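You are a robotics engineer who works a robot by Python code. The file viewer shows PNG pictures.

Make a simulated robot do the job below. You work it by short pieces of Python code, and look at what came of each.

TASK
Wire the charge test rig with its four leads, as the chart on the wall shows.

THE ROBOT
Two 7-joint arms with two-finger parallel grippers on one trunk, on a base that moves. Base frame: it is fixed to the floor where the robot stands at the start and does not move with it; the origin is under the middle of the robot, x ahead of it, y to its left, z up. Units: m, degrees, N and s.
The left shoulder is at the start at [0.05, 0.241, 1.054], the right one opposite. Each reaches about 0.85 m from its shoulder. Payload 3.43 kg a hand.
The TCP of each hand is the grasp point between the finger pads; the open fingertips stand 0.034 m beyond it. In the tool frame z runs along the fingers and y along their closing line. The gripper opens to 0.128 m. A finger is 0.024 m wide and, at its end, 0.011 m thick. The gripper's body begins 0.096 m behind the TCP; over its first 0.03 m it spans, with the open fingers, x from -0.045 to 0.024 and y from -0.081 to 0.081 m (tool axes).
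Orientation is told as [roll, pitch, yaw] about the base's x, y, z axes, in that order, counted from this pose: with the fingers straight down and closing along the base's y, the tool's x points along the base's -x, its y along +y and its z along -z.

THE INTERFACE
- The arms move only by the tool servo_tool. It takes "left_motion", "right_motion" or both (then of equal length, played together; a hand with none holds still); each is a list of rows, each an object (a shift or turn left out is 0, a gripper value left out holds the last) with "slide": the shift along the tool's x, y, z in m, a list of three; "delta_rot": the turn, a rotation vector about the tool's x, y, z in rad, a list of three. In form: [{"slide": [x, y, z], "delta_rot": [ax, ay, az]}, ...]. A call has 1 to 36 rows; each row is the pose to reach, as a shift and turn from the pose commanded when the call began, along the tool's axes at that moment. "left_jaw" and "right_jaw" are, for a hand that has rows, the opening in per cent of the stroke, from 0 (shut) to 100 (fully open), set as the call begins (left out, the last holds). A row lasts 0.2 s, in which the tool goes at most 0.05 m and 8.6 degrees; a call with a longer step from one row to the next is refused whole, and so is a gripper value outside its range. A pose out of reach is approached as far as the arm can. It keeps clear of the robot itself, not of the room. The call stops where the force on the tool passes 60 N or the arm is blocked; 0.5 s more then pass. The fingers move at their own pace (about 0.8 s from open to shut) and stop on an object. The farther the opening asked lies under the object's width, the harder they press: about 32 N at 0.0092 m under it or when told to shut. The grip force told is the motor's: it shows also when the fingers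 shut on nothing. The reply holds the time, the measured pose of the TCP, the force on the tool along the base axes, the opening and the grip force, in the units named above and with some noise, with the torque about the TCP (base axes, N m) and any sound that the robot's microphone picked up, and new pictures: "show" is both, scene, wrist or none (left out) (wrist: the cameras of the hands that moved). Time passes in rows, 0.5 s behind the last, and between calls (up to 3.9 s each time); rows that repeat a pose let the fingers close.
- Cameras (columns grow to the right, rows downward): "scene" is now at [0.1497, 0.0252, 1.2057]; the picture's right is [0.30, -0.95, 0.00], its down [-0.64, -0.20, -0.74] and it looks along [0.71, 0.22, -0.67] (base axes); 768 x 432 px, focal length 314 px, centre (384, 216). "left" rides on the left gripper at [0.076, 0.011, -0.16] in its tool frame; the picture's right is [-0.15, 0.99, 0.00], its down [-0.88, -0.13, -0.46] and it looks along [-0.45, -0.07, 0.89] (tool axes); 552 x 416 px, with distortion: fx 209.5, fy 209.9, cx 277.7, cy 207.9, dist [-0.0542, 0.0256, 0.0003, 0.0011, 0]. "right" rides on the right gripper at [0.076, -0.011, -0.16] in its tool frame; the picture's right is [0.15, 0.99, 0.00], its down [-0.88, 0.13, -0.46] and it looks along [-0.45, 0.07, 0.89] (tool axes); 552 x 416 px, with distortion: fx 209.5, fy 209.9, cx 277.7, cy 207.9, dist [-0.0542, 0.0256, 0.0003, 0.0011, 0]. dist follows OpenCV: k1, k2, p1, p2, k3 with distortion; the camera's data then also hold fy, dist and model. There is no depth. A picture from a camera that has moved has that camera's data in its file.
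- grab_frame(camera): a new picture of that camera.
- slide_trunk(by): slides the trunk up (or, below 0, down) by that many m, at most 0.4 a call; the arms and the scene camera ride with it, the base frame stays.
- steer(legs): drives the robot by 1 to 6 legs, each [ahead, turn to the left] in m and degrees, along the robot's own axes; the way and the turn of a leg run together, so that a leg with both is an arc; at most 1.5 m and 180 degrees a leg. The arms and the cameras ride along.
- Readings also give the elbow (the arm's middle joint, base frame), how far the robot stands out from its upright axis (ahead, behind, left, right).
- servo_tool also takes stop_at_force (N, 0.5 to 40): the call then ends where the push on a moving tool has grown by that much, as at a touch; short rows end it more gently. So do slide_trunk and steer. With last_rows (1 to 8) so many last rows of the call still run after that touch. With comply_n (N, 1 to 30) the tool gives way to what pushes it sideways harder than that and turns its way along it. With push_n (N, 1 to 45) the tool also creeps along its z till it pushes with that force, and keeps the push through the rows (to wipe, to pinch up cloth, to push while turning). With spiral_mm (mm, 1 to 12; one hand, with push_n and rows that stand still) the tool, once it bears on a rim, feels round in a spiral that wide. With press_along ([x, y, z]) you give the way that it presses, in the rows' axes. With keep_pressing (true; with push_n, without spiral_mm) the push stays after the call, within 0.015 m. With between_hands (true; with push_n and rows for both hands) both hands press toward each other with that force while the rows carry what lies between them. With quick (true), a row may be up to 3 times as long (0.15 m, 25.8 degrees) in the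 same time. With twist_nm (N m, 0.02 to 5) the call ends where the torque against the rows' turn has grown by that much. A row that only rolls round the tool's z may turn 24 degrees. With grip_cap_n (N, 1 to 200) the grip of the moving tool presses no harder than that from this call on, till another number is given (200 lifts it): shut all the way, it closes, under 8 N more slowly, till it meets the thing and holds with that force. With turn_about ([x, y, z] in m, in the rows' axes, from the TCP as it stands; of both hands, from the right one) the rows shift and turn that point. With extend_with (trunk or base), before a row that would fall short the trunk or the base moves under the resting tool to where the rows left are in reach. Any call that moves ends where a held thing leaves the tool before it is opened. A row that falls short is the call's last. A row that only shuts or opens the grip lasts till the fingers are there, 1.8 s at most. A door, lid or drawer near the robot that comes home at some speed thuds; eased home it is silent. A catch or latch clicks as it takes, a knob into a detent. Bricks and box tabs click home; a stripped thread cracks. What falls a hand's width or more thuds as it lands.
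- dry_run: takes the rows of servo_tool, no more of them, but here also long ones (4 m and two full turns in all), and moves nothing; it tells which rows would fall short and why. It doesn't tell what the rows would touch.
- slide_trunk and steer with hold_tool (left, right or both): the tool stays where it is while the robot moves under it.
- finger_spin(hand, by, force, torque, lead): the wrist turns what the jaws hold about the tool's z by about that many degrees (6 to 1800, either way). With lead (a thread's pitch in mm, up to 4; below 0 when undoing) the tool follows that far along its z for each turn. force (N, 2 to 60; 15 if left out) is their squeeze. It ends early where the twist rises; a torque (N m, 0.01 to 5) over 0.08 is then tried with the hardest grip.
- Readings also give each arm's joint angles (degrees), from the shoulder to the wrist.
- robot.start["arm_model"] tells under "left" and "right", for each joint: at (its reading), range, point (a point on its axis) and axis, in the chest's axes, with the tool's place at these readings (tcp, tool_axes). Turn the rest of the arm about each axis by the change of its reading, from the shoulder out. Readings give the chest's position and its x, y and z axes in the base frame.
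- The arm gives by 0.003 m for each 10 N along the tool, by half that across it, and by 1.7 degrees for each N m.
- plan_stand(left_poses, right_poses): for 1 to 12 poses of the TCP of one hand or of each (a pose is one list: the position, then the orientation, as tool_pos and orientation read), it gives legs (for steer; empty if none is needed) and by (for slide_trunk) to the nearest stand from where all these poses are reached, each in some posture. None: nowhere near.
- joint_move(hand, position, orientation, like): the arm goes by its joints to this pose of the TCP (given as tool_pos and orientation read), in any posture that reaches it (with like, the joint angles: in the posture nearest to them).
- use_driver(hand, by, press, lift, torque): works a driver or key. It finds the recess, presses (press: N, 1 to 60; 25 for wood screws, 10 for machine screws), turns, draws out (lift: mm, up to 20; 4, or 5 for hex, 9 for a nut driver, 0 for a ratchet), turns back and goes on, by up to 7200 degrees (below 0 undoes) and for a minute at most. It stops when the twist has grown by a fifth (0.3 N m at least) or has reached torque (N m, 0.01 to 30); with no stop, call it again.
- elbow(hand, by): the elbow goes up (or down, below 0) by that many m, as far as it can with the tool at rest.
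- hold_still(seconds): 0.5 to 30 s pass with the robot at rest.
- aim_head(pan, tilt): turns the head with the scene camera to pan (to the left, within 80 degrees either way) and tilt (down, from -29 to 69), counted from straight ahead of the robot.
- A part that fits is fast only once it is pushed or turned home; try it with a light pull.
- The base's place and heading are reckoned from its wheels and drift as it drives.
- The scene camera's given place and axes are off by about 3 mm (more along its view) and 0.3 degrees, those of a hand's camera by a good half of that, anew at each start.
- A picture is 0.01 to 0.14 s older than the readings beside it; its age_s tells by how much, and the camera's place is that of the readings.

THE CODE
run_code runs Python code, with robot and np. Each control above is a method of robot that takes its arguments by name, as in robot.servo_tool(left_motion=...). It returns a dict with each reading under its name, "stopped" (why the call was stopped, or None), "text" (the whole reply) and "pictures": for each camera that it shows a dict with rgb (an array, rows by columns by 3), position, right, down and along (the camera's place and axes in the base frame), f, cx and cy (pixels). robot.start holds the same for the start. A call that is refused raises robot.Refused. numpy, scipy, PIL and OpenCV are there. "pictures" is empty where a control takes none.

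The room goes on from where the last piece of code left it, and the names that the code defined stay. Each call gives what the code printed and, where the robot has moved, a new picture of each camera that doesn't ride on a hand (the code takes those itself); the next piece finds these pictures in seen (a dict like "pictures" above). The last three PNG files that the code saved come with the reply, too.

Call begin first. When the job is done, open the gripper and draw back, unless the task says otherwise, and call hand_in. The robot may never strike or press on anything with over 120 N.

Request:
begin()

```text
The code runs in /workdir/runs/start0.
time_s: 0.0
left_tool_pos: [0.2864, 0.2389, 1.1659]
left_orientation: [-0.1, -0.1, 0.0]
left_ft_force: [0.5, -0.2, 0.0]
left_torque: [0.05, -0.01, -0.02]
left_width: 0.128
left_finger_force: 0.0
left_joint angles: [-0.7, 141.5, 43.5, 100.7, -28.5, 105.6, -138.0]
left_elbow: [0.065, 0.4238, 1.3036]
right_tool_pos: [0.3045, -0.0199, 1.1299]
right_orientation: [-0.1, 0.0, 0.0]
right_ft_force: [-0.6, 0.1, -0.4]
right_torque: [-0.03, 0.03, 0.02]
right_width: 0.1277
right_finger_force: 0.1
right_joint angles: [123.1, 11.9, -67.4, 90.0, -53.8, 115.2, -86.8]
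right_elbow: [0.3027, -0.2897, 1.2268]
trunk travel left (down, up): [-0.225, 0.176]
robot x, y, heading: [-0.002, 0.0038, 0.2]
stands out: [0.37, 0.28, 0.498, 0.351]
chest position: [-0.0004, -0.0004, 1.0541]
chest axes: [[1.0, 0.0, 0.0], [0.0, 1.0, 0.0], [0.0, 0.0, 1.0]]
head pan, tilt: [17.6, 42.0]
at 0 s; pictures: scene
```

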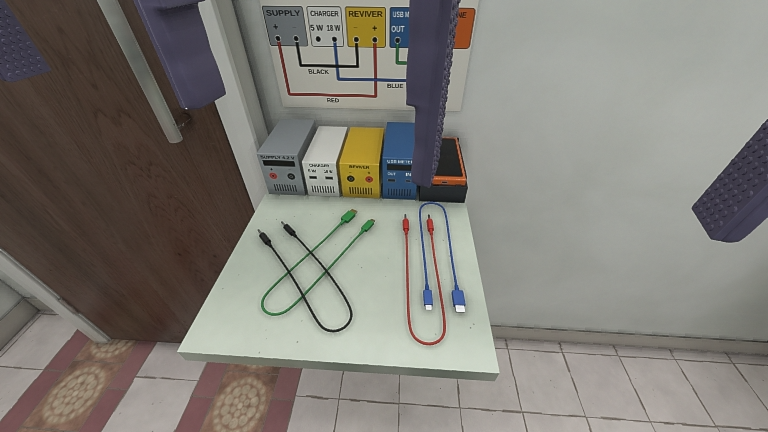

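```python
import json
from PIL import Image
for k,v in robot.start.items():
    if k=='pictures': 
        for c,p in v.items():
            print(c,{a:(b if a!='rgb' else b.shape) for a,b in p.items()})
    else: print(k,v)
print([m for m in dir(robot) if not m.startswith('_')])
p=robot.start['pictures']['scene']
Image.fromarray(p['rgb']).crop((230,0,520,380)).resize((1160,1520),Image.LANCZOS).save('a.png')
```

```text
stopped None
text time_s: 0.0
left_tool_pos: [0.2864, 0.2389, 1.1659]
left_orientation: [-0.1, -0.1, 0.0]
left_ft_force: [0.5, -0.2, 0.0]
left_torque: [0.05, -0.01, -0.02]
left_width: 0.128
left_finger_force: 0.0
left_joint angles: [-0.7, 141.5, 43.5, 100.7, -28.5, 105.6, -138.0]
left_elbow: [0.065, 0.4238, 1.3036]
right_tool_pos: [0.3045, -0.0199, 1.1299]
right_orientation: [-0.1, 0.0, 0.0]
right_ft_force: [-0.6, 0.1, -0.4]
right_torque: [-0.03, 0.03, 0.02]
right_width: 0.1277
right_finger_force: 0.1
right_joint angles: [123.1, 11.9, -67.4, 90.0, -53.8, 115.2, -86.8]
right_elbow: [0.3027, -0.2897, 1.2268]
trunk travel left (down, up): [-0.225, 0.176]
robot x, y, heading: [-0.002, 0.0038, 0.2]
stands out: [0.37, 0.28, 0.498, 0.351]
chest position: [-0.0004, -0.0004, 1.0541]
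chest axes: [[1.0, 0.0, 0.0], [0.0, 1.0, 0.0], [0.0, 0.0, 1.0]]
head pan, tilt: [17.6, 42.0]
time_s 0.0
left_tool_pos [0.2864, 0.2389, 1.1659]
left_orientation [-0.1, -0.1, 0.0]
left_ft_force [0.5, -0.2, 0.0]
left_torque [0.05, -0.01, -0.02]
left_width 0.128
left_finger_force 0.0
left_joint angles [-0.7, 141.5, 43.5, 100.7, -28.5, 105.6, -138.0]
left_elbow [0.065, 0.4238, 1.3036]
right_tool_pos [0.3045, -0.0199, 1.1299]
right_orientation [-0.1, 0.0, 0.0]
right_ft_force [-0.6, 0.1, -0.4]
right_torque [-0.03, 0.03, 0.02]
right_width 0.1277
right_finger_force 0.1
right_joint angles [123.1, 11.9, -67.4, 90.0, -53.8, 115.2, -86.8]
right_elbow [0.3027, -0.2897, 1.2268]
trunk travel left (down, up) [-0.225, 0.176]
robot x, y, heading [-0.002, 0.0038, 0.2]
stands out [0.37, 0.28, 0.498, 0.351]
chest position [-0.0004, -0.0004, 1.0541]
chest axes [[1.0, 0.0, 0.0], [0.0, 1.0, 0.0], [0.0, 0.0, 1.0]]
head pan, tilt [17.6, 42.0]
scene {'position': array([0.1497, 0.0252, 1.2057]), 'right': array([ 0.3018, -0.9534,  0.    ]), 'down': array([-0.6382, -0.202 , -0.7429]), 'along': array([ 0.7082,  0.2242, -0.6694]), 'f': 314.2, 'cx': 384.0, 'cy': 216.0, 'age_s': 0.113, 'rgb': (432, 768, 3)}
right {'position': array([ 0.2283, -0.032 ,  1.2911]), 'right': array([-0.1471,  0.9891,  0.0016]), 'down': array([0.8802, 0.1302, 0.4564]), 'along': array([ 0.4511,  0.0685, -0.8898]), 'f': 209.5, 'cx': 277.7, 'cy': 207.9, 'fy': 209.9, 'dist': array([-0.0542,  0.0256,  0.0003,  0.0011,  0.    ]), 'model': 'radial', 'age_s': 0.14, 'rgb': (416, 552, 3)}
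left {'position': array([0.2089, 0.2503, 1.3253]), 'right': array([ 0.1471,  0.9891, -0.0013]), 'down': array([ 0.8807, -0.1304,  0.4553]), 'along': array([ 0.4501, -0.0682, -0.8904]), 'f': 209.5, 'cx': 277.7, 'cy': 207.9, 'fy': 209.9, 'dist': array([-0.0542,  0.0256,  0.0003,  0.0011,  0.    ]), 'model': 'radial', 'age_s': 0.127, 'rgb': (416, 552, 3)}
arm_model {'left': {'at': [-0.66, 141.45, 43.54, 100.69, -28.49, 105.58, -137.95], 'range': [[-66.0, 170.0], [-23.0, 147.0], [-147.0, 147.0], [2.0, 144.0], [-164.0, 164.0], [-115.0, 115.0], [-172.0, 172.0]], 'point': [[0.05, 0.1768, 0.0], [0.05, 0.2412, 0.0], [0.0508, 0.2991, 0.0727], [0.0674, 0.4236, 0.2508], [0.1389, 0.3719, 0.2936], [0.2849, 0.2403, 0.3484], [0.2849, 0.2403, 0.2934]], 'axis': [[0.0, -1.0, 0.0], [0.9999, 0.0, -0.0115], [-0.009, -0.6232, -0.782], [0.6837, 0.5669, -0.4596], [-0.7154, 0.645, -0.2687], [0.6696, 0.7427, -0.0001], [0.0, 0.0002, 1.0]], 'slides': [False, False, False, False, False, False, False], 'tcp': [0.2849, 0.2403, 0.1124], 'tool_axes': [[-1.0, -0.0001, 0.0], [-0.0001, 1.0, -0.0002], [0.0, -0.0002, -1.0]]}, 'right': {'at': [123.14, 11.89, -67.43, 90.01, -53.76, 115.16, -86.8], 'range': [[-66.0, 170.0], [-23.0, 147.0], [-147.0, 147.0], [2.0, 144.0], [-164.0, 164.0], [-115.0, 115.0], [-172.0, 172.0]], 'point': [[0.05, -0.1767, 0.0], [0.05, -0.2411, 0.0], [0.1262, -0.2603, 0.0498], [0.303, -0.287, 0.1743], [0.3145, -0.2043, 0.2259], [0.3042, -0.02, 0.3126], [0.3042, -0.02, 0.2576]], 'axis': [[0.0, -1.0, 0.0], [0.5467, 0.0, -0.8373], [0.8194, -0.206, 0.535], [-0.5711, -0.3755, 0.73], [-0.0506, 0.9037, 0.4253], [-0.9984, -0.0559, 0.0001], [-0.0001, 0.0001, -1.0]], 'slides': [False, False, False, False, False, False, False], 'tcp': [0.3042, -0.02, 0.0766], 'tool_axes': [[-1.0, -0.0001, 0.0001], [-0.0001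, 1.0, 0.0001], [-0.0001, 0.0001, -1.0]]}}
['Refused', 'start']
at 0 s; pictures: a.png
```

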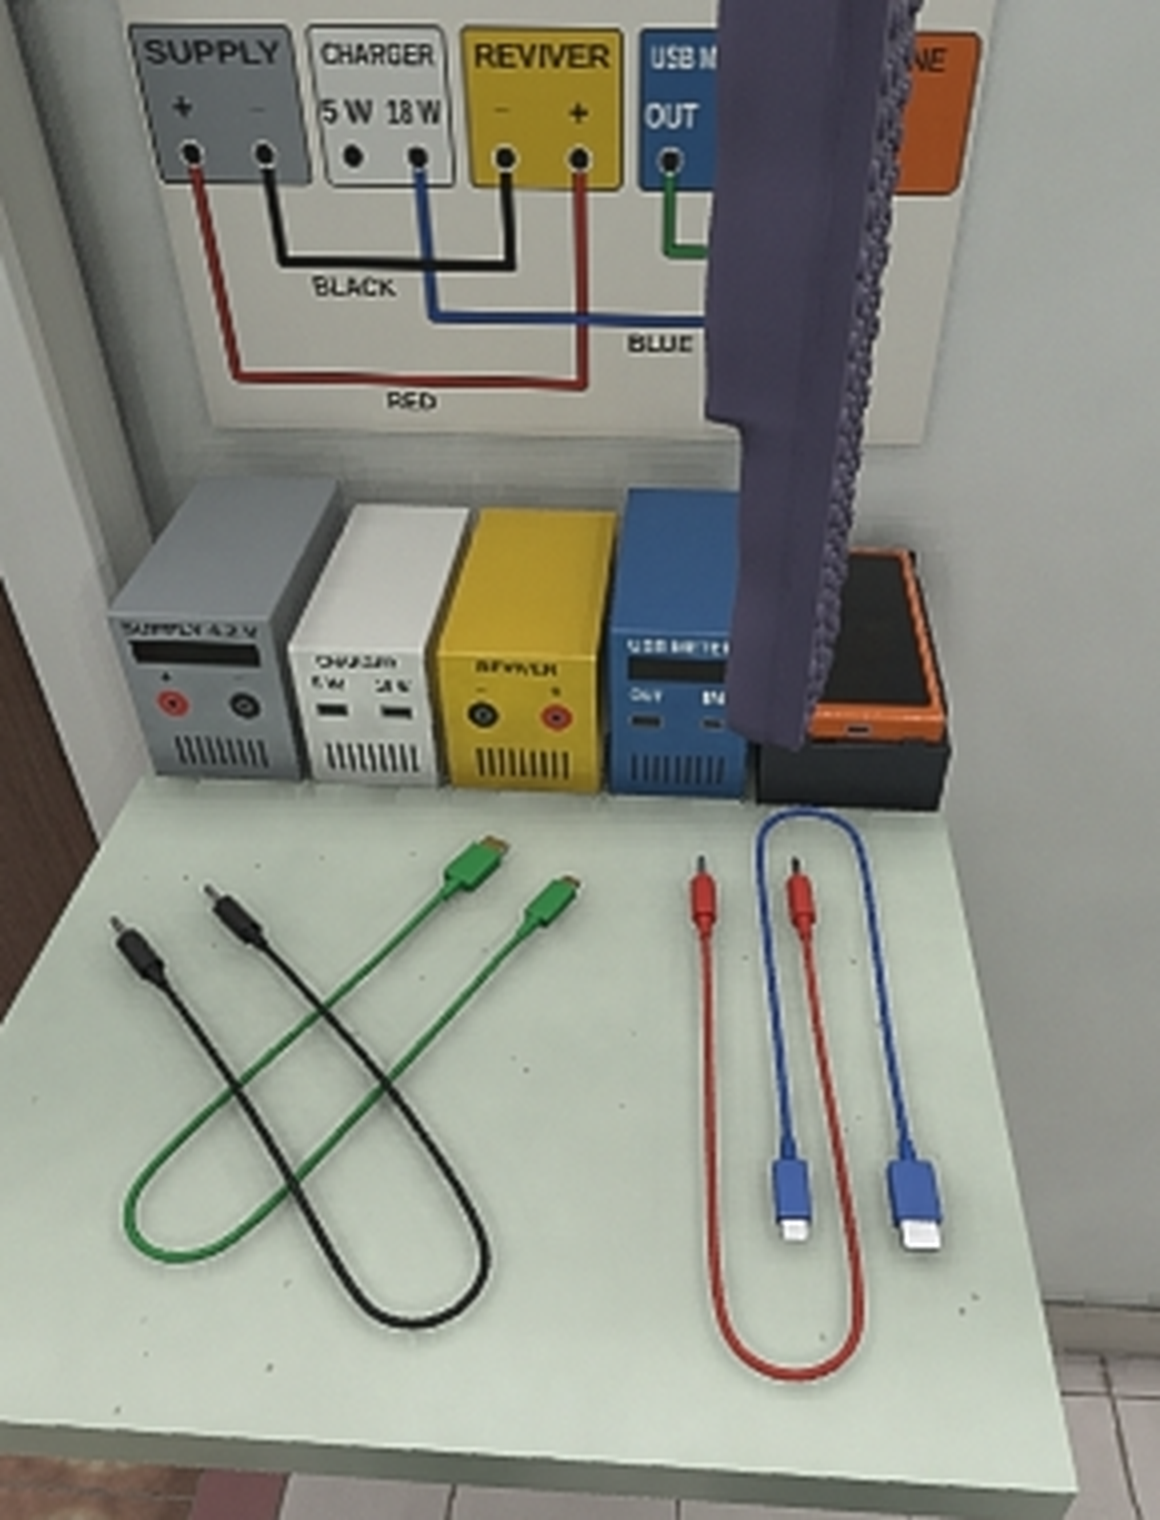

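```python
import cv2
from scipy.spatial.transform import Rotation as Rot
P=robot.start['pictures']
Image.fromarray(P['left']['rgb']).resize((1104,832),Image.LANCZOS).save('a.png')
Image.fromarray(P['right']['rgb']).resize((1104,832),Image.LANCZOS).save('b.png')
```

```text
at 0 s; pictures: a.png, b.png
```

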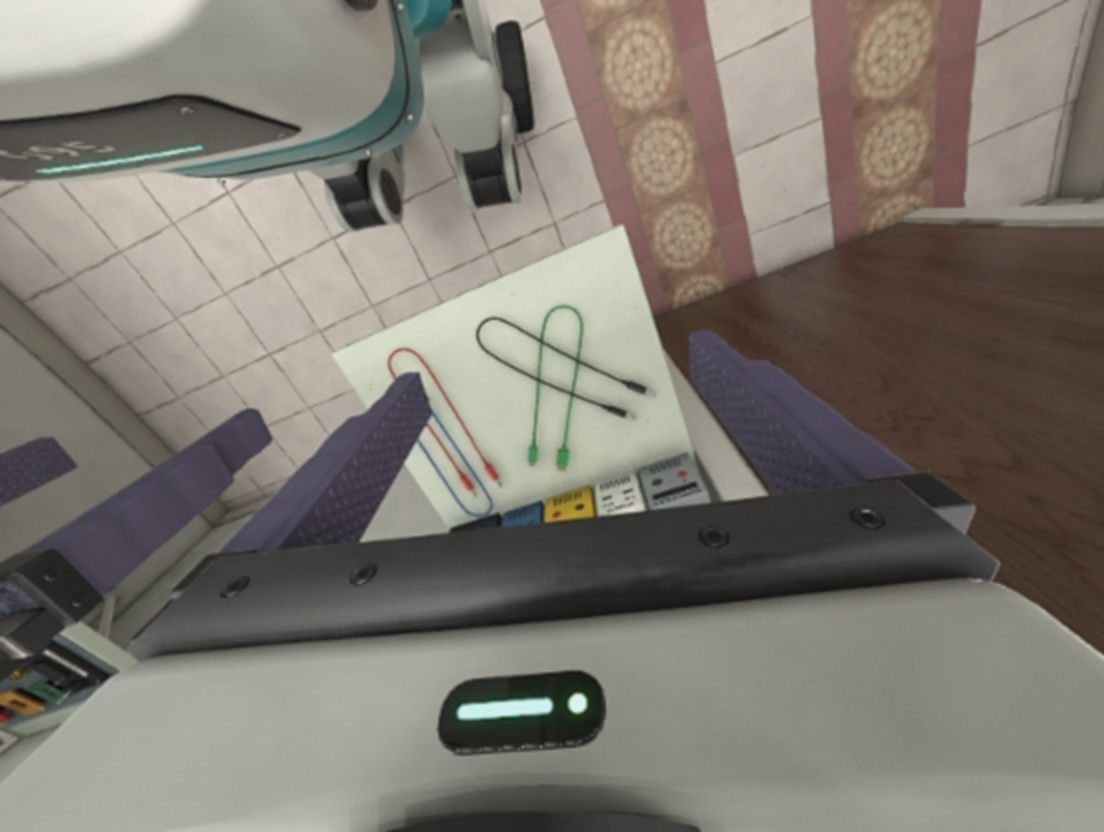

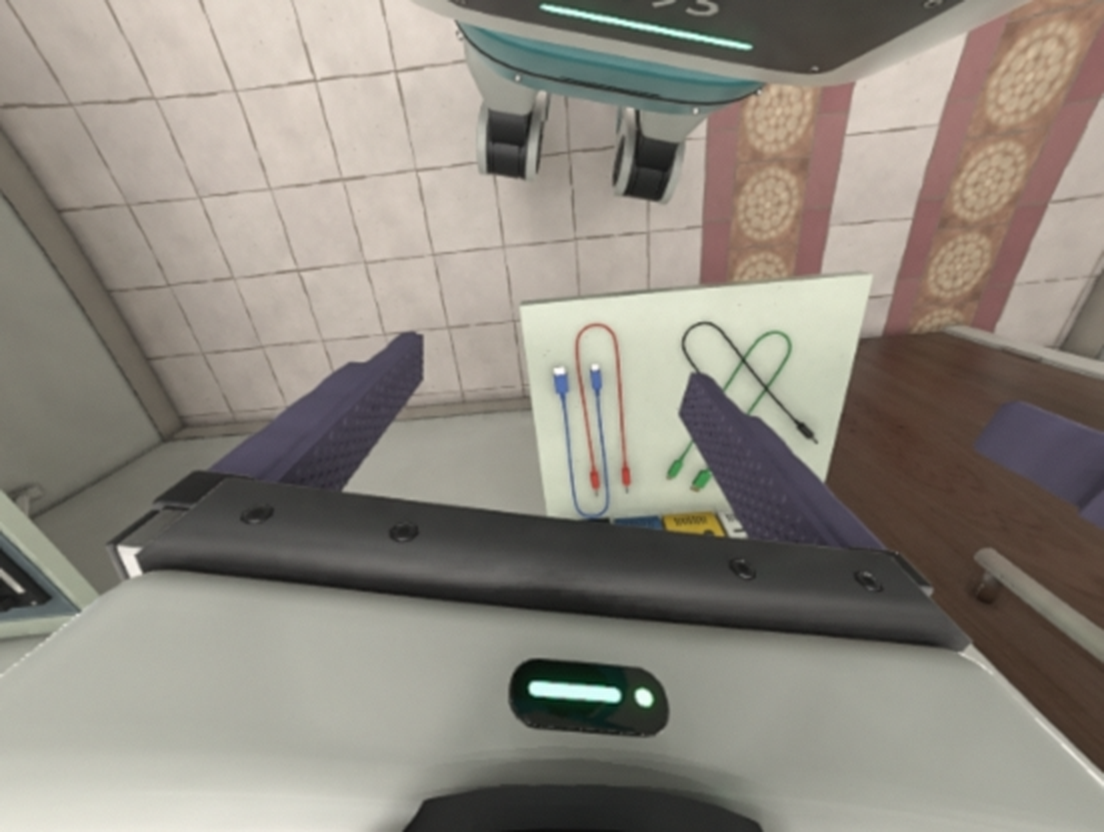

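```python
np.set_printoptions(precision=4,suppress=True,linewidth=160)
def camR(p): return np.stack([p['right'],p['down'],p['along']],1)
def Kd(p):
    K=np.array([[p['f'],0,p['cx']],[0,p.get('fy',p['f']),p['cy']],[0,0,1.]])
    d=np.array(p.get('dist',np.zeros(5)),float)
    return K,d
def ray(p,uv):
    K,d=Kd(p)
    x=cv2.undistortPointsIter(np.array([[uv]],float),K,d,None,None,(3,50,1e-9))[0,0]
    v=camR(p)@np.array([x[0],x[1],1.]); return np.array(p['position']),v/np.linalg.norm(v)
def proj(p,X):
    K,d=Kd(p); X=np.atleast_2d(X)
    Xc=(X-p['position'])@camR(p)
    return cv2.projectPoints(Xc,np.zeros(3),np.zeros(3),K,d)[0][:,0].squeeze()
def tri(obs):
    A=np.zeros((3,3));b=np.zeros(3)
    for p,uv in obs:
        o,v=ray(p,uv);M=np.eye(3)-np.outer(v,v);A+=M;b+=M@o
    X=np.linalg.solve(A,b)
    return X,[np.round(proj(p,X)-np.array(uv),1) for p,uv in obs]
def onz(p,uv,z):
    o,v=ray(p,uv);return o+v*(z-o[2])/v[2]
def onplane(p,uv,X0,n):
    o,v=ray(p,uv);return o+v*((X0-o)@n)/(v@n)
S,L,Rr=P['scene'],P['left'],P['right']
print('near left',tri([(S,(178,352)),(L,(311.5,113)),(Rr,(435.5,137))]))
print('near right',tri([(S,(498.5,372.5)),(L,(166.5,176.5)),(Rr,(260.5,152.5))]))
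print('blueA',tri([(S,(459,298)),(Rr,(280.5,192))]))
print('red1',tri([(S,(405.5,225)),(Rr,(313,238)),(L,(245.5,235))]))
print('black1',tri([(S,(264.5,238)),(Rr,(402,215)),(L,(318,193))]))
print('greenC',tri([(S,(367.5,225.5)),(Rr,(337.5,234)),(L,(266,227.5))]))
print('supply +',tri([(S,(273,175.5)),(L,(341,237))]))
print('rev -',tri([(S,(350.5,178.5)),(L,(289.5,253.5))]))
```

```text
near left (array([0.2417, 0.3207, 0.8211]), [array([ 0.8, -0.8]), array([0.2, 0. ]), array([ 0.2, -0.7])])
near right (array([ 0.3338, -0.0554,  0.823 ]), [array([-1.6, -0.4]), array([-0.1,  0.4]), array([-0.5, -0.5])])
blueA (array([0.4185, 0.0023, 0.8291]), [array([-1. , -0.9]), array([-0.6, -0.5])])
red1 (array([0.5331, 0.1087, 0.8325]), [array([-0.5,  0.1]), array([-0.1, -0.9]), array([-0.1,  1. ])])
black1 (array([0.4334, 0.3207, 0.8316]), [array([0.5, 0.6]), array([ 0.6, -0.5]), array([0. , 0.7])])
greenC (array([0.5149, 0.1711, 0.8306]), [array([-0.2, -0.2]), array([-0.2, -0.2]), array([-0.,  0.])])
supply + (array([0.5482, 0.3676, 0.8711]), [array([-0.1,  0.1]), array([-0.1,  0.1])])
rev - (array([0.5822, 0.2267, 0.8714]), [array([-0.1,  0.2]), array([-0.1,  0.1])])
at 0 s; pictures: none, as the robot has not moved
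```

```python
R0=np.diag([-1.,1,-1])
def ori2R(o): return Rot.from_euler('xyz',o,degrees=True).as_matrix()@R0
def R2ori(R): return Rot.from_matrix(R@R0.T).as_euler('xyz',degrees=True)
last=dict(robot.start)
def upd(r):
    for k,v in r.items():
        if k!='pictures': last[k]=v
    return r
def pose(h): return np.array(last[h+'_tool_pos'],float),ori2R(last[h+'_orientation'])
def brief(r,h):
    print('t',r['time_s'],h,'pos',r[h+'_tool_pos'],'ori',r[h+'_orientation'],'F',r[h+'_ft_force'],'T',r[h+'_torque'],'w',r[h+'_width'],'gf',r[h+'_finger_force'],'stop',r['stopped'])
    known=('time_s','left_','right_','trunk travel','robot x','stands out','chest','head pan')
    for l in r['text'].split('\n'):
        if l and not l.startswith(known): print('   >',l)
def mkrows(p0,Ra,wps,step=0.03,astep=6.0):
    rows=[];pc,Rc=p0,Ra
    for p1,R1 in wps:
        rv=Rot.from_matrix(Rc.T@R1).as_rotvec()
        n=max(1,int(np.ceil(max(np.linalg.norm(p1-pc)/step,np.degrees(np.linalg.norm(rv))/astep))))
        for i in range(1,n+1):
            s=i/n;p=pc+(p1-pc)*s;R=Rc@Rot.from_rotvec(rv*s).as_matrix()
            rows.append({'slide':[float(x) for x in Ra.T@(p-p0)],'delta_rot':[float(x) for x in Rot.from_matrix(Ra.T@R).as_rotvec()]})
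        pc,Rc=p1,R1
    return rows
def move(h,p=None,R=None,jaw=None,step=0.03,astep=6.0,hold=1,wps=None,dry=False,quiet=False,**kw):
    p0,Ra=pose(h)
    if wps is None: wps=[(p0 if p is None else np.array(p,float),Ra if R is None else R)]
    rows=mkrows(p0,Ra,wps,step,astep)
    rows+= [rows[-1]]*hold
    a={h+'_motion':rows}
    if dry:
        r=robot.dry_run(**{h+'_motion':rows[:36]});print(r['text'] if 'text' in r else r);return r
    assert len(rows)<=36,len(rows)
    if jaw is not None:a[h+'_jaw']=float(jaw)
    r=upd(robot.servo_tool(**a,**kw))
    if not quiet: brief(r,h)
    return r
def grab(c):
    r=robot.grab_frame(camera=c)
    if 'pictures' in r:
        upd(r);return r['pictures'][c]
    return r
def save(p,name,box=None,s=2):
    im=Image.fromarray(p['rgb'] if isinstance(p,dict) else p)
    if box is not None: im=im.crop(tuple(int(b) for b in box))
    im.resize((int(im.width*s),int(im.height*s)),Image.BICUBIC).save(name)
r=move('right',[0.30,-0.27,1.10],ori2R([0,0,0]))
print(r['text'])
r=upd(robot.aim_head(pan=17,tilt=20))
p=r['pictures']['scene'];save(p,'a.png',s=2)
```

```text
t 2.4 right pos [0.2989, -0.2701, 1.1014] ori [0.0, 0.0, 0.0] F [0.0, 0.6, -0.3] T [0.0, 0.01, 0.03] w 0.1277 gf 0.1 stop None
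   > right joints allow a turn about the tool's z of: [300.0, -50.0]
time_s: 2.4
left_tool_pos: [0.2864, 0.2391, 1.1659]
left_orientation: [-0.1, -0.1, 0.0]
left_ft_force: [-0.2, -0.7, 0.3]
left_torque: [0.04, -0.03, 0.0]
left_width: 0.128
left_finger_force: 0.1
left_joint angles: [-0.7, 141.4, 43.5, 100.7, -28.5, 105.6, -138.0]
left_elbow: [0.065, 0.4238, 1.3036]
right_tool_pos: [0.2989, -0.2701, 1.1014]
right_orientation: [0.0, 0.0, 0.0]
right_ft_force: [0.0, 0.6, -0.3]
right_torque: [0.0, 0.01, 0.03]
right_width: 0.1277
right_finger_force: 0.1
right_joint angles: [143.6, 58.6, -96.1, 111.2, -47.2, 115.1, -119.0]
right_elbow: [0.1582, -0.4925, 1.1942]
right joints allow a turn about the tool's z of: [300.0, -50.0]
trunk travel left (down, up): [-0.225, 0.176]
robot x, y, heading: [-0.002, 0.0038, 0.2]
stands out: [0.345, 0.28, 0.498, 0.559]
chest position: [-0.0004, -0.0003, 1.054]
chest axes: [[1.0, 0.0, 0.0], [0.0, 1.0, -0.0002], [0.0, 0.0002, 1.0]]
head pan, tilt: [17.6, 42.0]
at 4 s; pictures: scene, a.png
```

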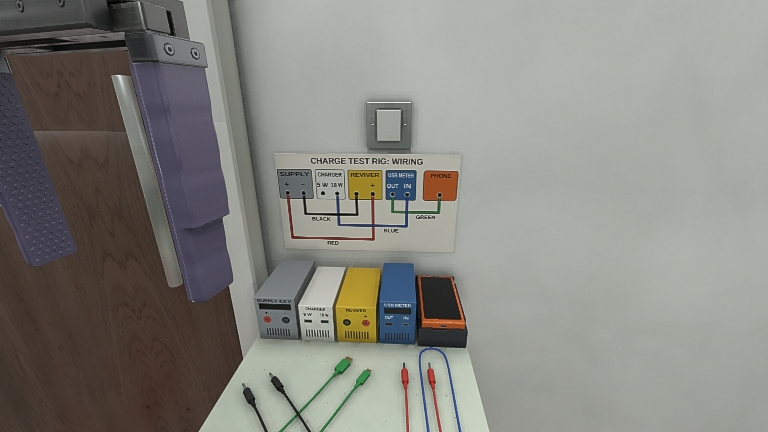

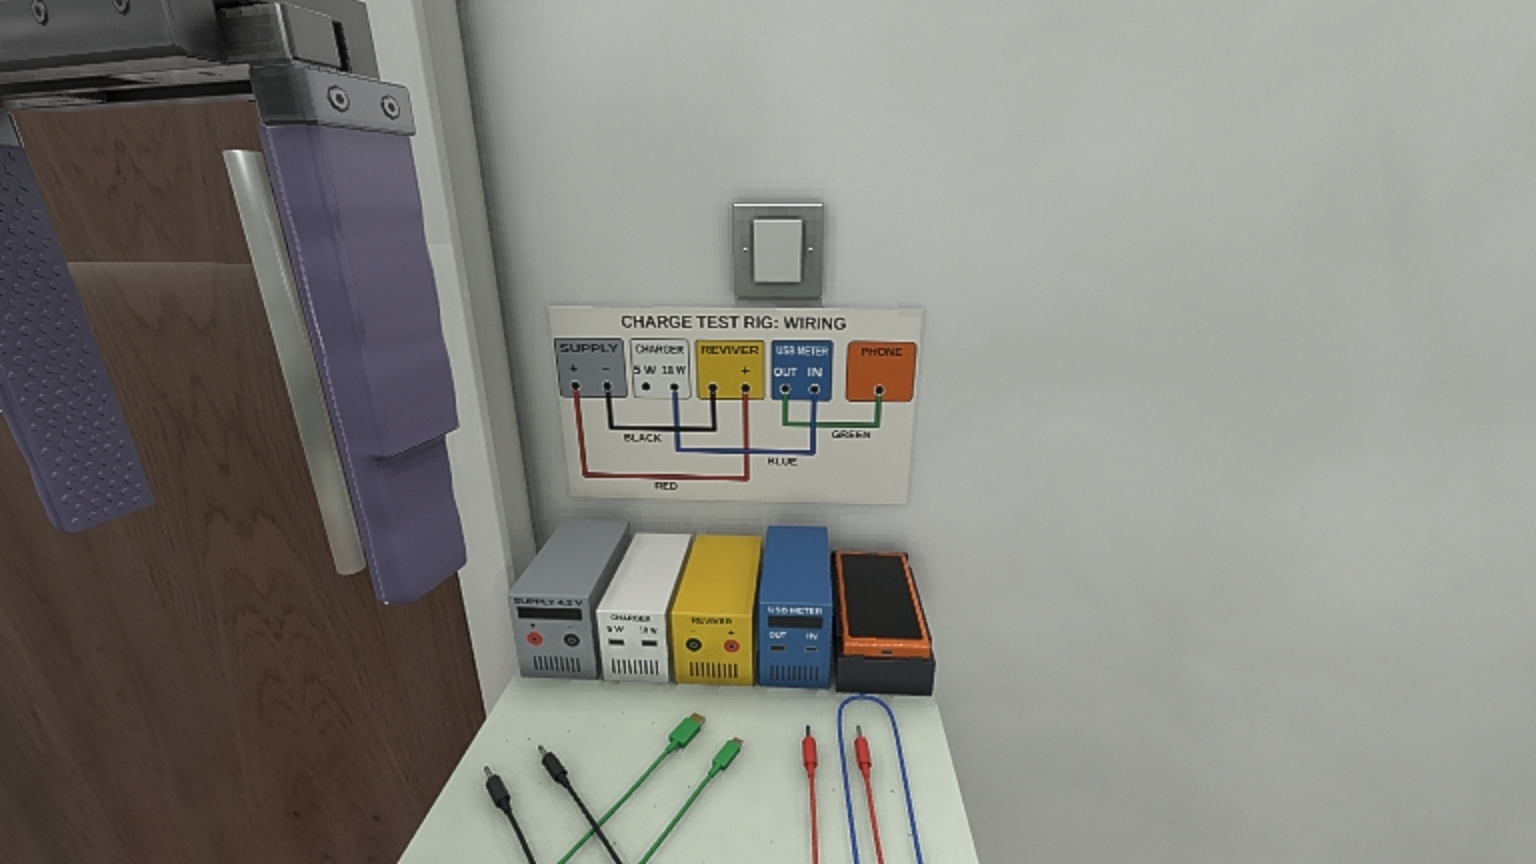

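```python
S1=p
r=upd(robot.aim_head(pan=60,tilt=25));SL=r['pictures']['scene'];save(SL,'a.png',s=1.5)
r=upd(robot.aim_head(pan=-45,tilt=25));SR=r['pictures']['scene'];save(SR,'b.png',s=1.5)
r=upd(robot.aim_head(pan=20,tilt=48));S2=r['pictures']['scene'];save(S2,'c.png',(180,30,580,380),s=3.5)
print(S2['position'],S1['position'],SL['position'])
```

```text
[0.144  0.0269 1.1972] [0.159  0.0273 1.2401] [0.116  0.0798 1.232 ]
at 9 s; pictures: scene, a.png, b.png, c.png
```

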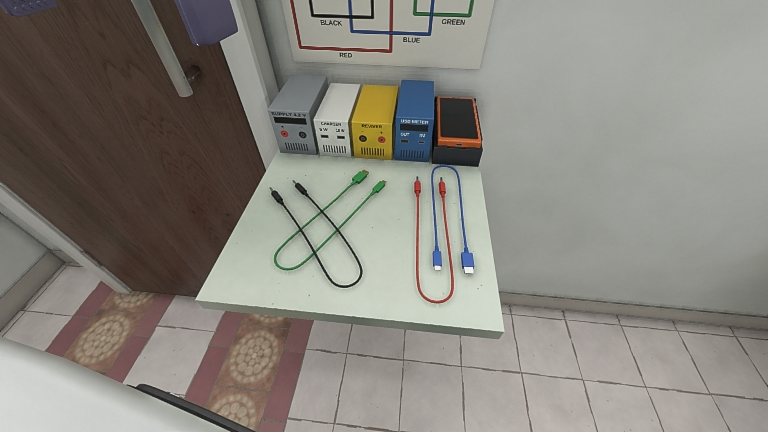

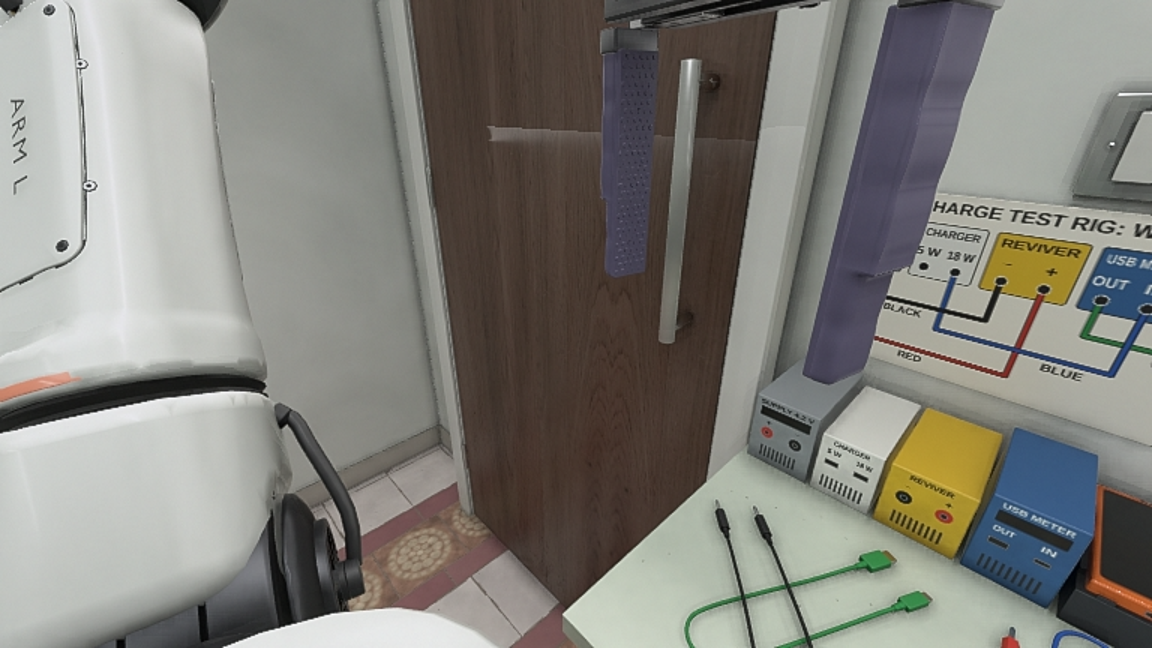

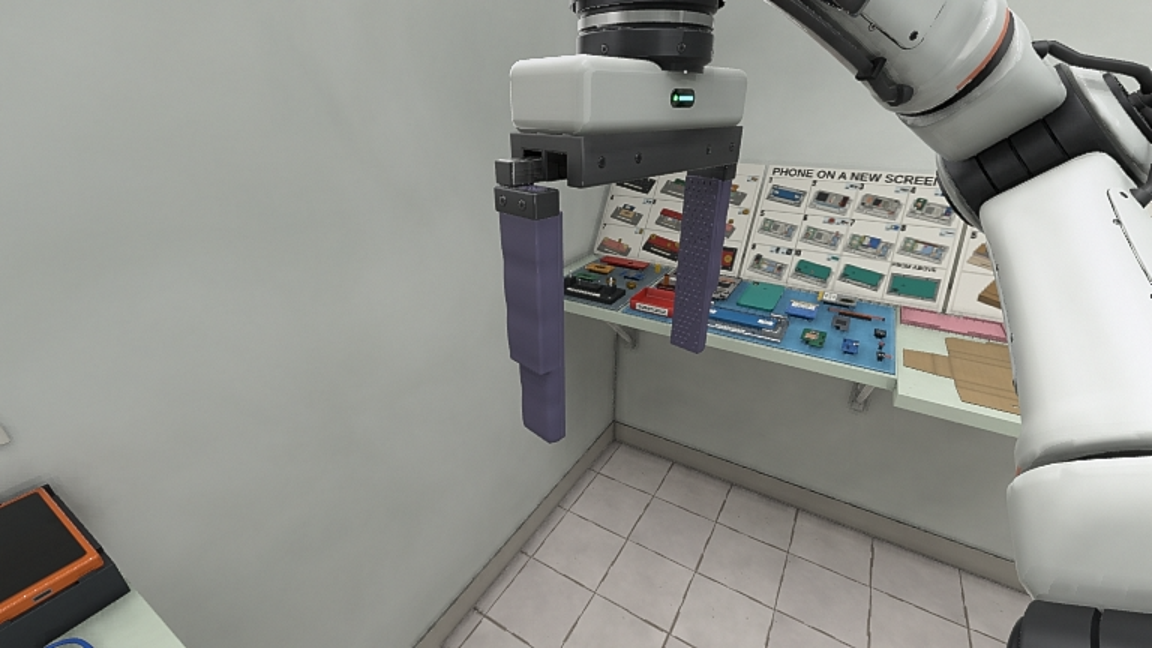

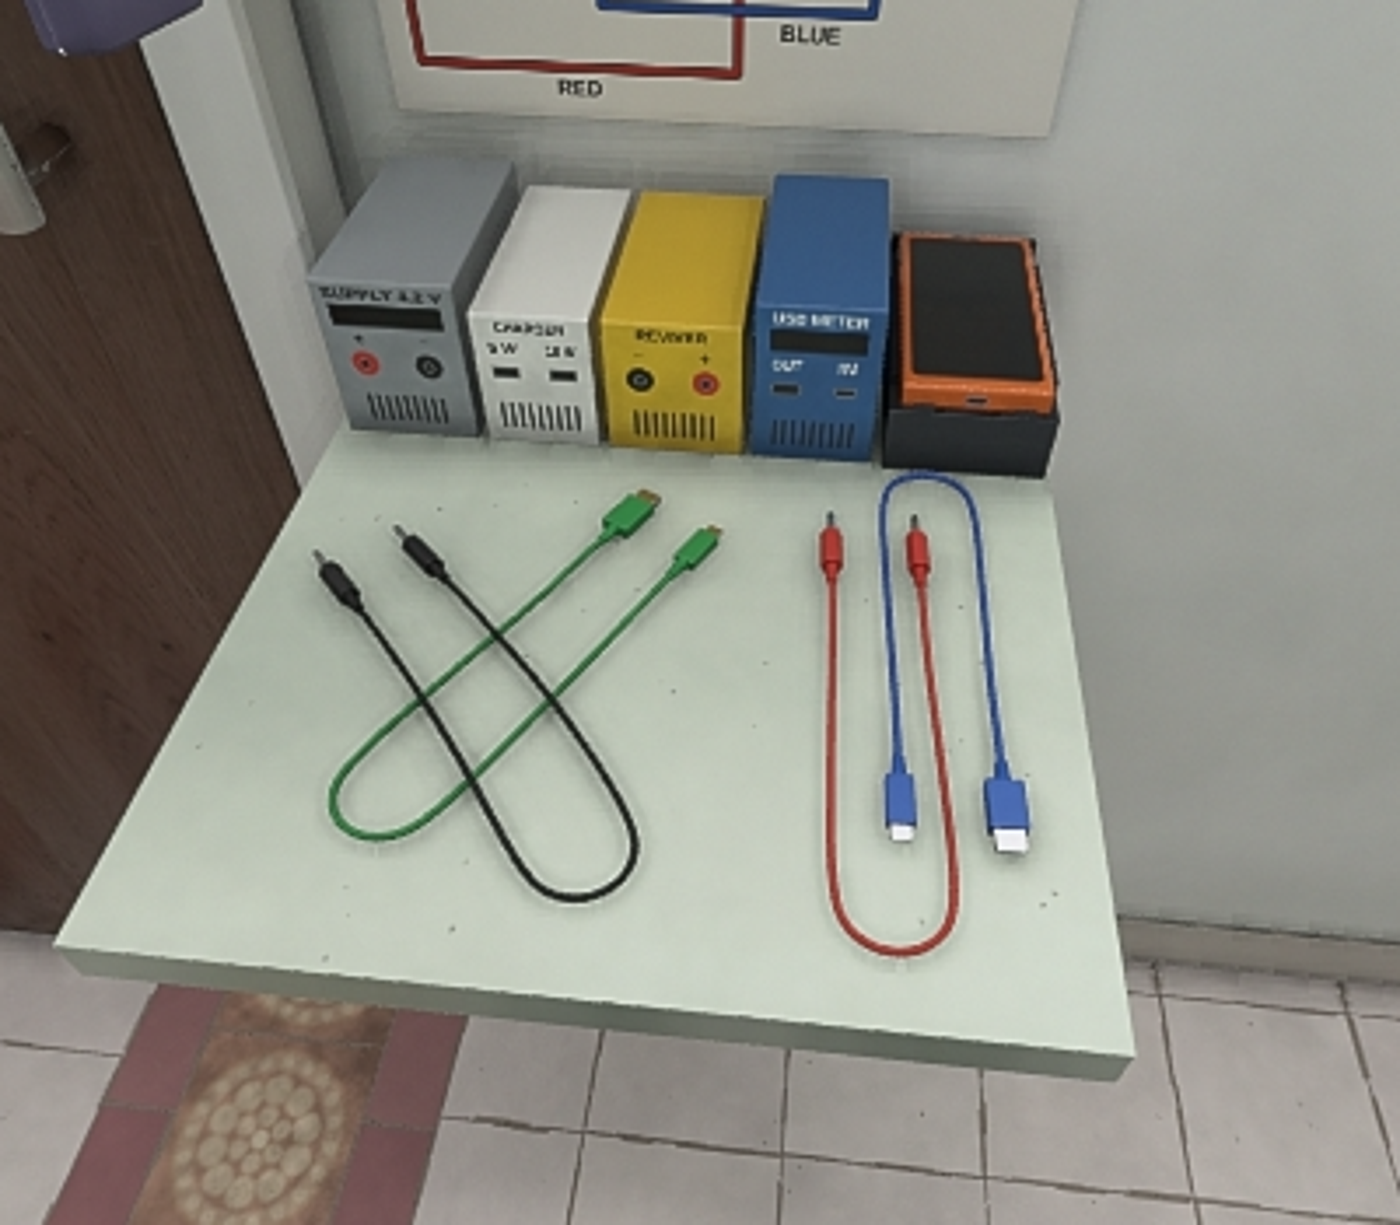

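```python
print('handle low',tri([(SL,(667/1.5,340/1.5)),(S2,(180+22/3.5,30+228/3.5)),(S1,(175.5,285.5))]))
def c3(u,v): return (180+u/3.5-0.36,30+v/3.5-0.36)
ZT=0.823
YAW=13.6
def setframe(yaw):
    global A_,B_,RG
    A_=np.array([np.cos(np.radians(yaw)),np.sin(np.radians(yaw)),0]);B_=np.array([-A_[1],A_[0],0]);RG=np.stack([A_,B_,[0,0,1]],1)
setframe(YAW)
O_=np.array([0.5822,0.2267,0.])
def W(a,b,z): return O_+A_*a+B_*b+np.array([0,0,z])
def G(X): return (np.array(X)-O_)@RG
def RT(yaw=0,tilt=0,roll=0): # yaw relative to rig; tilt>0 fingers point ahead
    return ori2R([roll,-tilt,YAW+yaw])
for n,uv in dict(sp=(366,362),sm=(429,367),c5=(506,372),c18=(563,376),rm=(640,380),rp=(706,384),out=(786,389),inn=(845,393),ph=(977,400),top1=(310,279),top2=(757,307),top3=(603,320),bot=(750,457)).items():
    print(n,G(onplane(S2,c3(*uv),O_,A_)))
print('back top',G(onz(S2,c3(776,177),0.925)))
for n,uv in dict(nl=(55,945),nr=(1133,1056),fr=(1050,485)).items(): print(n,G(onz(S2,c3(*uv),ZT)))
print('shoulder',G([0.05,0.241,1.054]),G([0.05,-0.241,1.054]))
move('left',W(-0.10,0.03,0.96),RT(0,25),dry=True)
```

```text
handle low (array([0.4979, 0.5022, 0.9467]), [array([-0.4,  1. ]), array([-0.3, -0.7]), array([ 0.3, -0.7])])
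sp [0.     0.1446 0.8725]
sm [-0.      0.111   0.8719]
c5 [-0.      0.0702  0.8719]
c18 [-0.      0.0403  0.8717]
rm [0.     0.0002 0.8723]
rp [-0.     -0.0338  0.8724]
out [ 0.     -0.0746  0.8725]
inn [-0.     -0.1044  0.8724]
ph [-0.     -0.1701  0.8733]
top1 [-0.      0.1618  0.9184]
top2 [-0.     -0.0586  0.9175]
top3 [-0.      0.0168  0.9055]
bot [-0.     -0.0574  0.8281]
back top [ 0.1211 -0.0584  0.925 ]
nl [-0.3095  0.1724  0.823 ]
nr [-0.3079 -0.2175  0.823 ]
fr [ 0.0004 -0.2172  0.823 ]
shoulder [-0.5139  0.139   1.054 ] [-0.6273 -0.3294  1.054 ]
every row is in reach
at 9 s; pictures: scene
```

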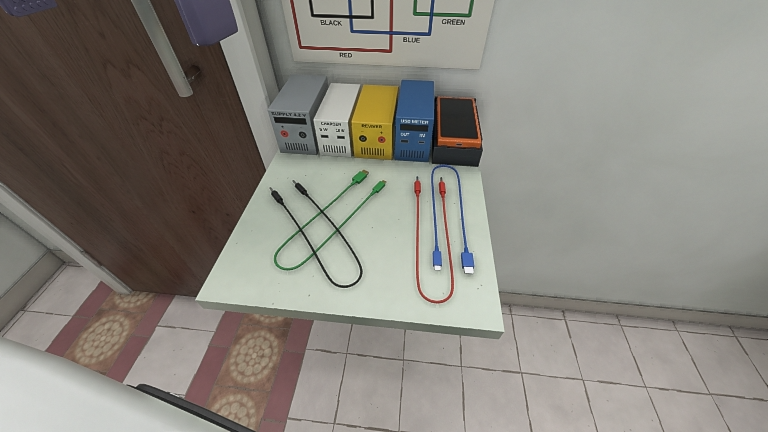

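```python
r=move('left',W(-0.10,0.03,0.96),RT(0,25),show='wrist')
print(r['left_joint angles'],r['left_elbow'],r['chest position'])
L1=r['pictures']['left'];save(L1,'a.png',s=2.5)
```

```text
t 11.8 left pos [0.4773, 0.2349, 0.96] ori [-0.1, -24.8, 13.8] F [-0.2, -0.9, -0.6] T [-0.01, 0.02, 0.02] w 0.128 gf 0.1 stop None
   > left joints allow a turn about the tool's z of: [70.0, -280.0]
[-35.1, 137.5, 47.1, 116.9, -80.7, 67.2, -103.5] [0.2014, 0.4401, 1.2424] [-0.0004, -0.0004, 1.0546]
at 12 s; pictures: scene, a.png
```

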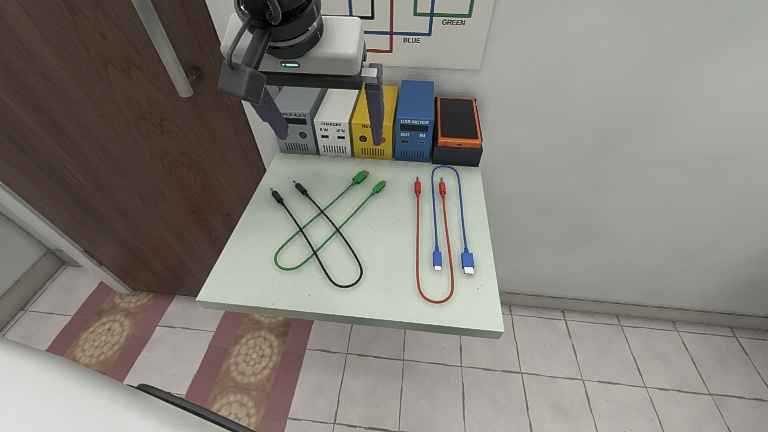

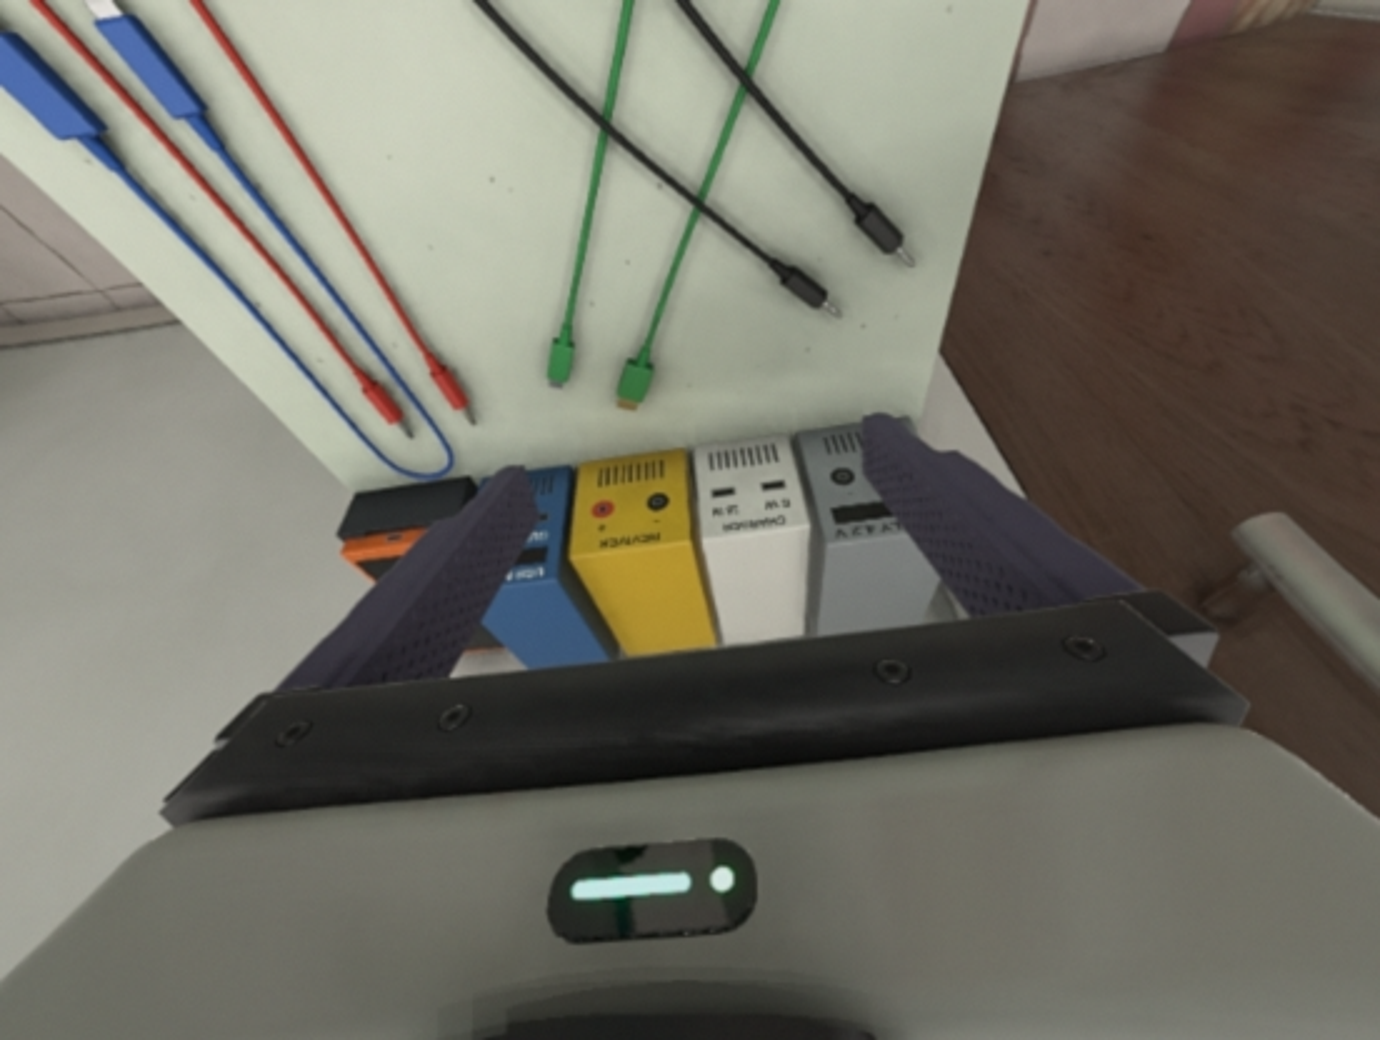

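```python
def rect(p,X0,e1,e2,r1,r2,res=0.0002,img=None):
    # orthographic view: columns along e1 (range r1), rows along e2 (range r2)
    u=np.arange(r1[0],r1[1],res);v=np.arange(r2[0],r2[1],res)
    U,V=np.meshgrid(u,v);X=X0+U[...,None]*e1+V[...,None]*e2
    Xc=(X-p['position'])@camR(p);K,d=Kd(p)
    x=Xc[...,0]/Xc[...,2];y=Xc[...,1]/Xc[...,2];r2_=x*x+y*y
    k=1+d[0]*r2_+d[1]*r2_**2
    xd=x*k+2*d[2]*x*y+d[3]*(r2_+2*x*x);yd=y*k+d[2]*(r2_+2*y*y)+2*d[3]*x*y
    mx=(K[0,0]*xd+K[0,2]).astype(np.float32);my=(K[1,1]*yd+K[1,2]).astype(np.float32)
    return cv2.remap(p['rgb'] if img is None else img,mx,my,cv2.INTER_CUBIC)
def grid(im,r1,r2,res,step,s1=1,s2=1,o1=0,o2=0):
    im=np.ascontiguousarray(im).copy();H,Wd=im.shape[:2]
    for ax,(rr,sg,o) in enumerate(((r1,s1,o1),(r2,s2,o2))):
        vals=sorted([sg*rr[0]+o,sg*rr[1]+o])
        for t in np.arange(np.ceil(vals[0]/step)*step,vals[1],step):
            c=int(round(((t-o)*sg-rr[0])/res))
            if ax==0:
                cv2.line(im,(c,0),(c,10),(255,0,255),1);cv2.line(im,(c,H-10),(c,H),(255,0,255),1);cv2.putText(im,'%.0f'%(t*1000),(c-12,24),0,0.42,(255,0,255),1)
            else:
                cv2.line(im,(0,c),(10,c),(255,0,255),1);cv2.line(im,(Wd-10,c),(Wd,c),(255,0,255),1);cv2.putText(im,'%.0f'%(t*1000),(12,c+4),0,0.42,(255,0,255),1)
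    return im
Z_=np.array([0,0,1.])
def face(p,b0,b1,z0=0.85,z1=0.90,a=0,res=0.0001,step=0.01,img=None):
    r1=(-b1,-b0);r2=(-z1,-z0)
    return grid(rect(p,W(a,0,0),-B_,-Z_,r1,r2,res,img),r1,r2,res,step,-1,-1)
def top(p,a0,a1,b0,b1,z=ZT+0.005,res=0.0002,step=0.01,img=None):
    r1=(-b1,-b0);r2=(-a1,-a0)
    return grid(rect(p,W(0,0,z),-B_,-A_,r1,r2,res,img),r1,r2,res,step,-1,-1)
def sv(im,n): Image.fromarray(im).save(n)
def grabavg(c,n=4):
    ps=[grab(c) for i in range(n)]
    q=dict(ps[-1]);q['rgb']=np.clip(np.mean([x['rgb'].astype(float) for x in ps],0)+.5,0,255).astype(np.uint8)
    for k in ('position','right','down','along'): q[k]=np.mean([x[k] for x in ps],0)
    return q
move('left',W(-0.03,0.04,0.97),RT(0,62),dry=True)
r=move('left',W(-0.03,0.04,0.97),RT(0,62))
print(r['left_joint angles'],r['left_elbow'])
x=robot.grab_frame(camera='left');print(x.keys())
L2=grabavg('left');print(G(L2['position']))
save(L2,'a.png',s=2.5)
```

```text
every row is in reach
t 13.6 left pos [0.5428, 0.2575, 0.9699] ori [0.7, -62.3, 12.9] F [-0.2, 0.6, -0.6] T [0.0, -0.02, 0.02] w 0.128 gf 0.1 stop None
   > left joints allow a turn about the tool's z of: [110.0, -250.0]
[-42.2, 136.0, 41.2, 130.5, -138.9, 69.7, -68.4] [0.2166, 0.4456, 1.2164]
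dict_keys(['stopped', 'text', 'taken', 'pictures'])
[-0.2091  0.05    0.9758]
at 14 s; pictures: scene, a.png
```

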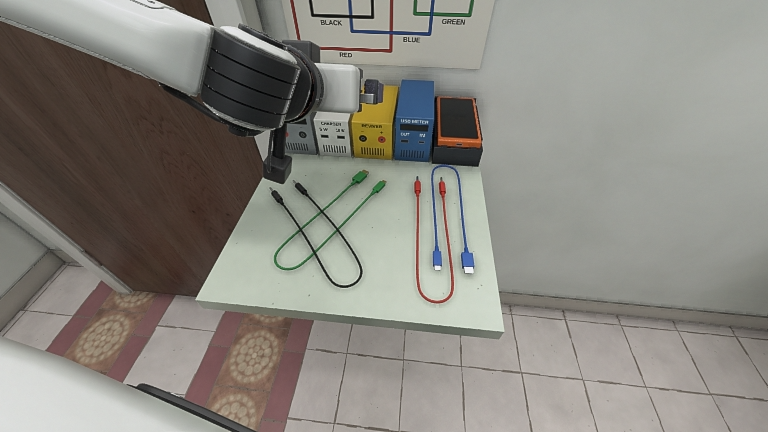

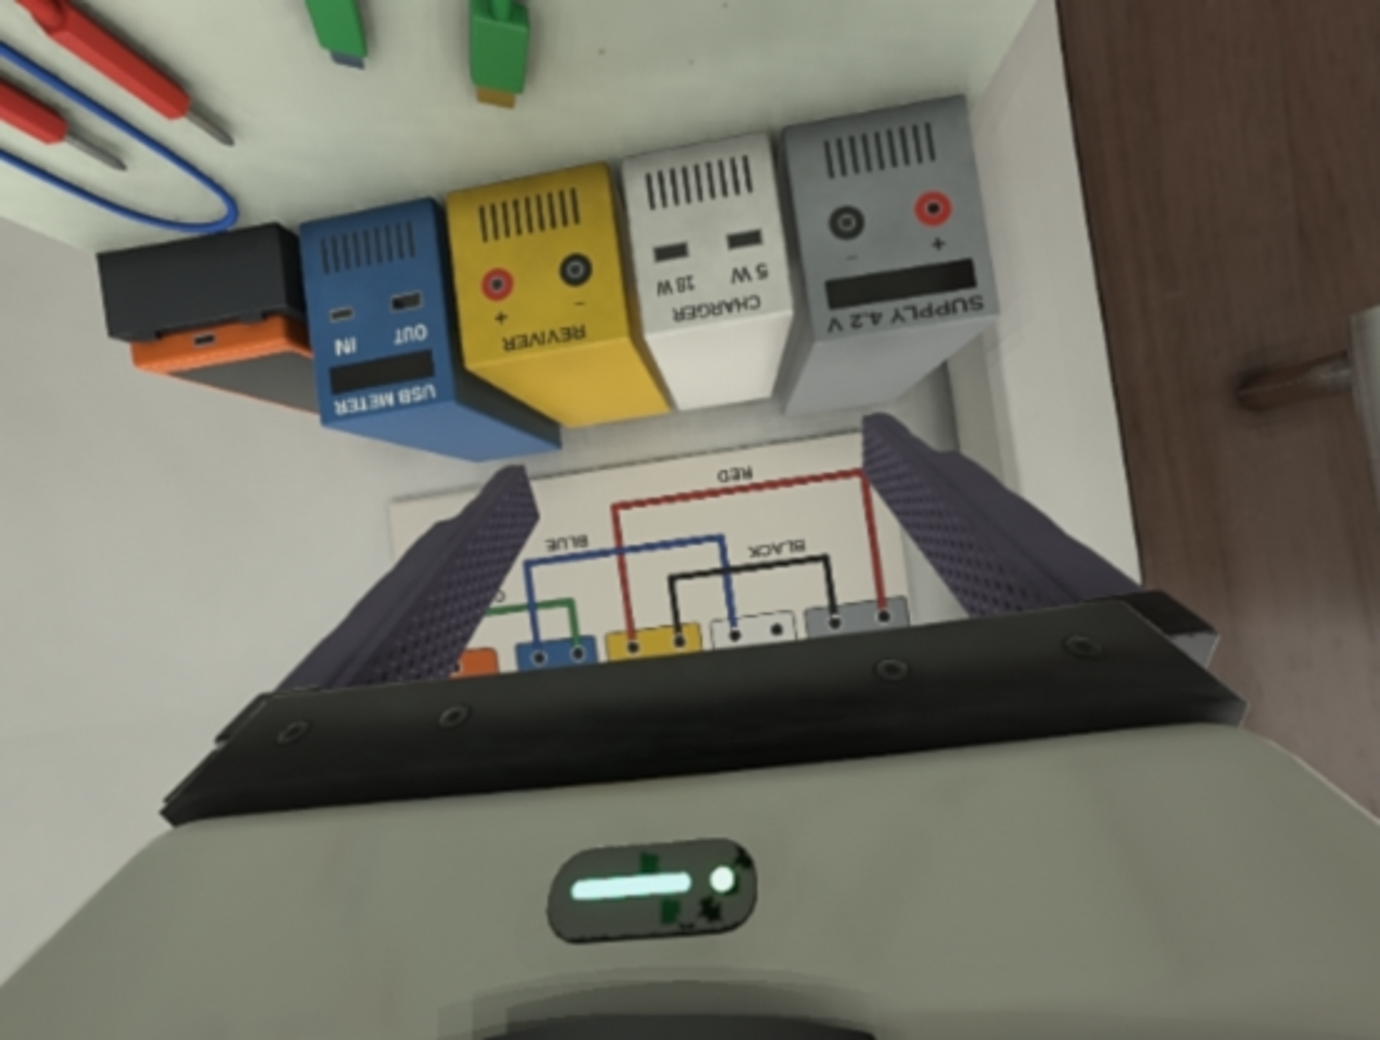

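```python
X,e=tri([(L2,(388/2.5-.3,498/2.5-.3)),(S2,c3(1050,137)),(S1,(453.5,251.5))]);print('chart corner',G(X),e)
X,e=tri([(L2,(998/2.5-.3,314/2.5-.3)),(S2,c3(310,279)),(S1,(255,297))]);print('supply top corner',G(X),e)
sv(face(L2,-0.2,0.17,0.82,0.93,res=0.00025,step=0.02),'a.png')
sv(face(L2,-0.12,0.09,0.85,0.895,res=0.00014),'b.png')
sv(face(S2,-0.2,0.17,0.82,0.93,res=0.00025,step=0.02),'c.png')
```

```text
chart corner [ 0.1822 -0.2125  0.9239] [array([2.3, 2.2]), array([0.7, 2.1]), array([0.4, 0.7])]
supply top corner [0.0211 0.1743 0.9028] [array([-2. ,  1.3]), array([-0.1,  1.6]), array([-0.7, -0.9])]
at 14 s; pictures: a.png, b.png, c.png
```

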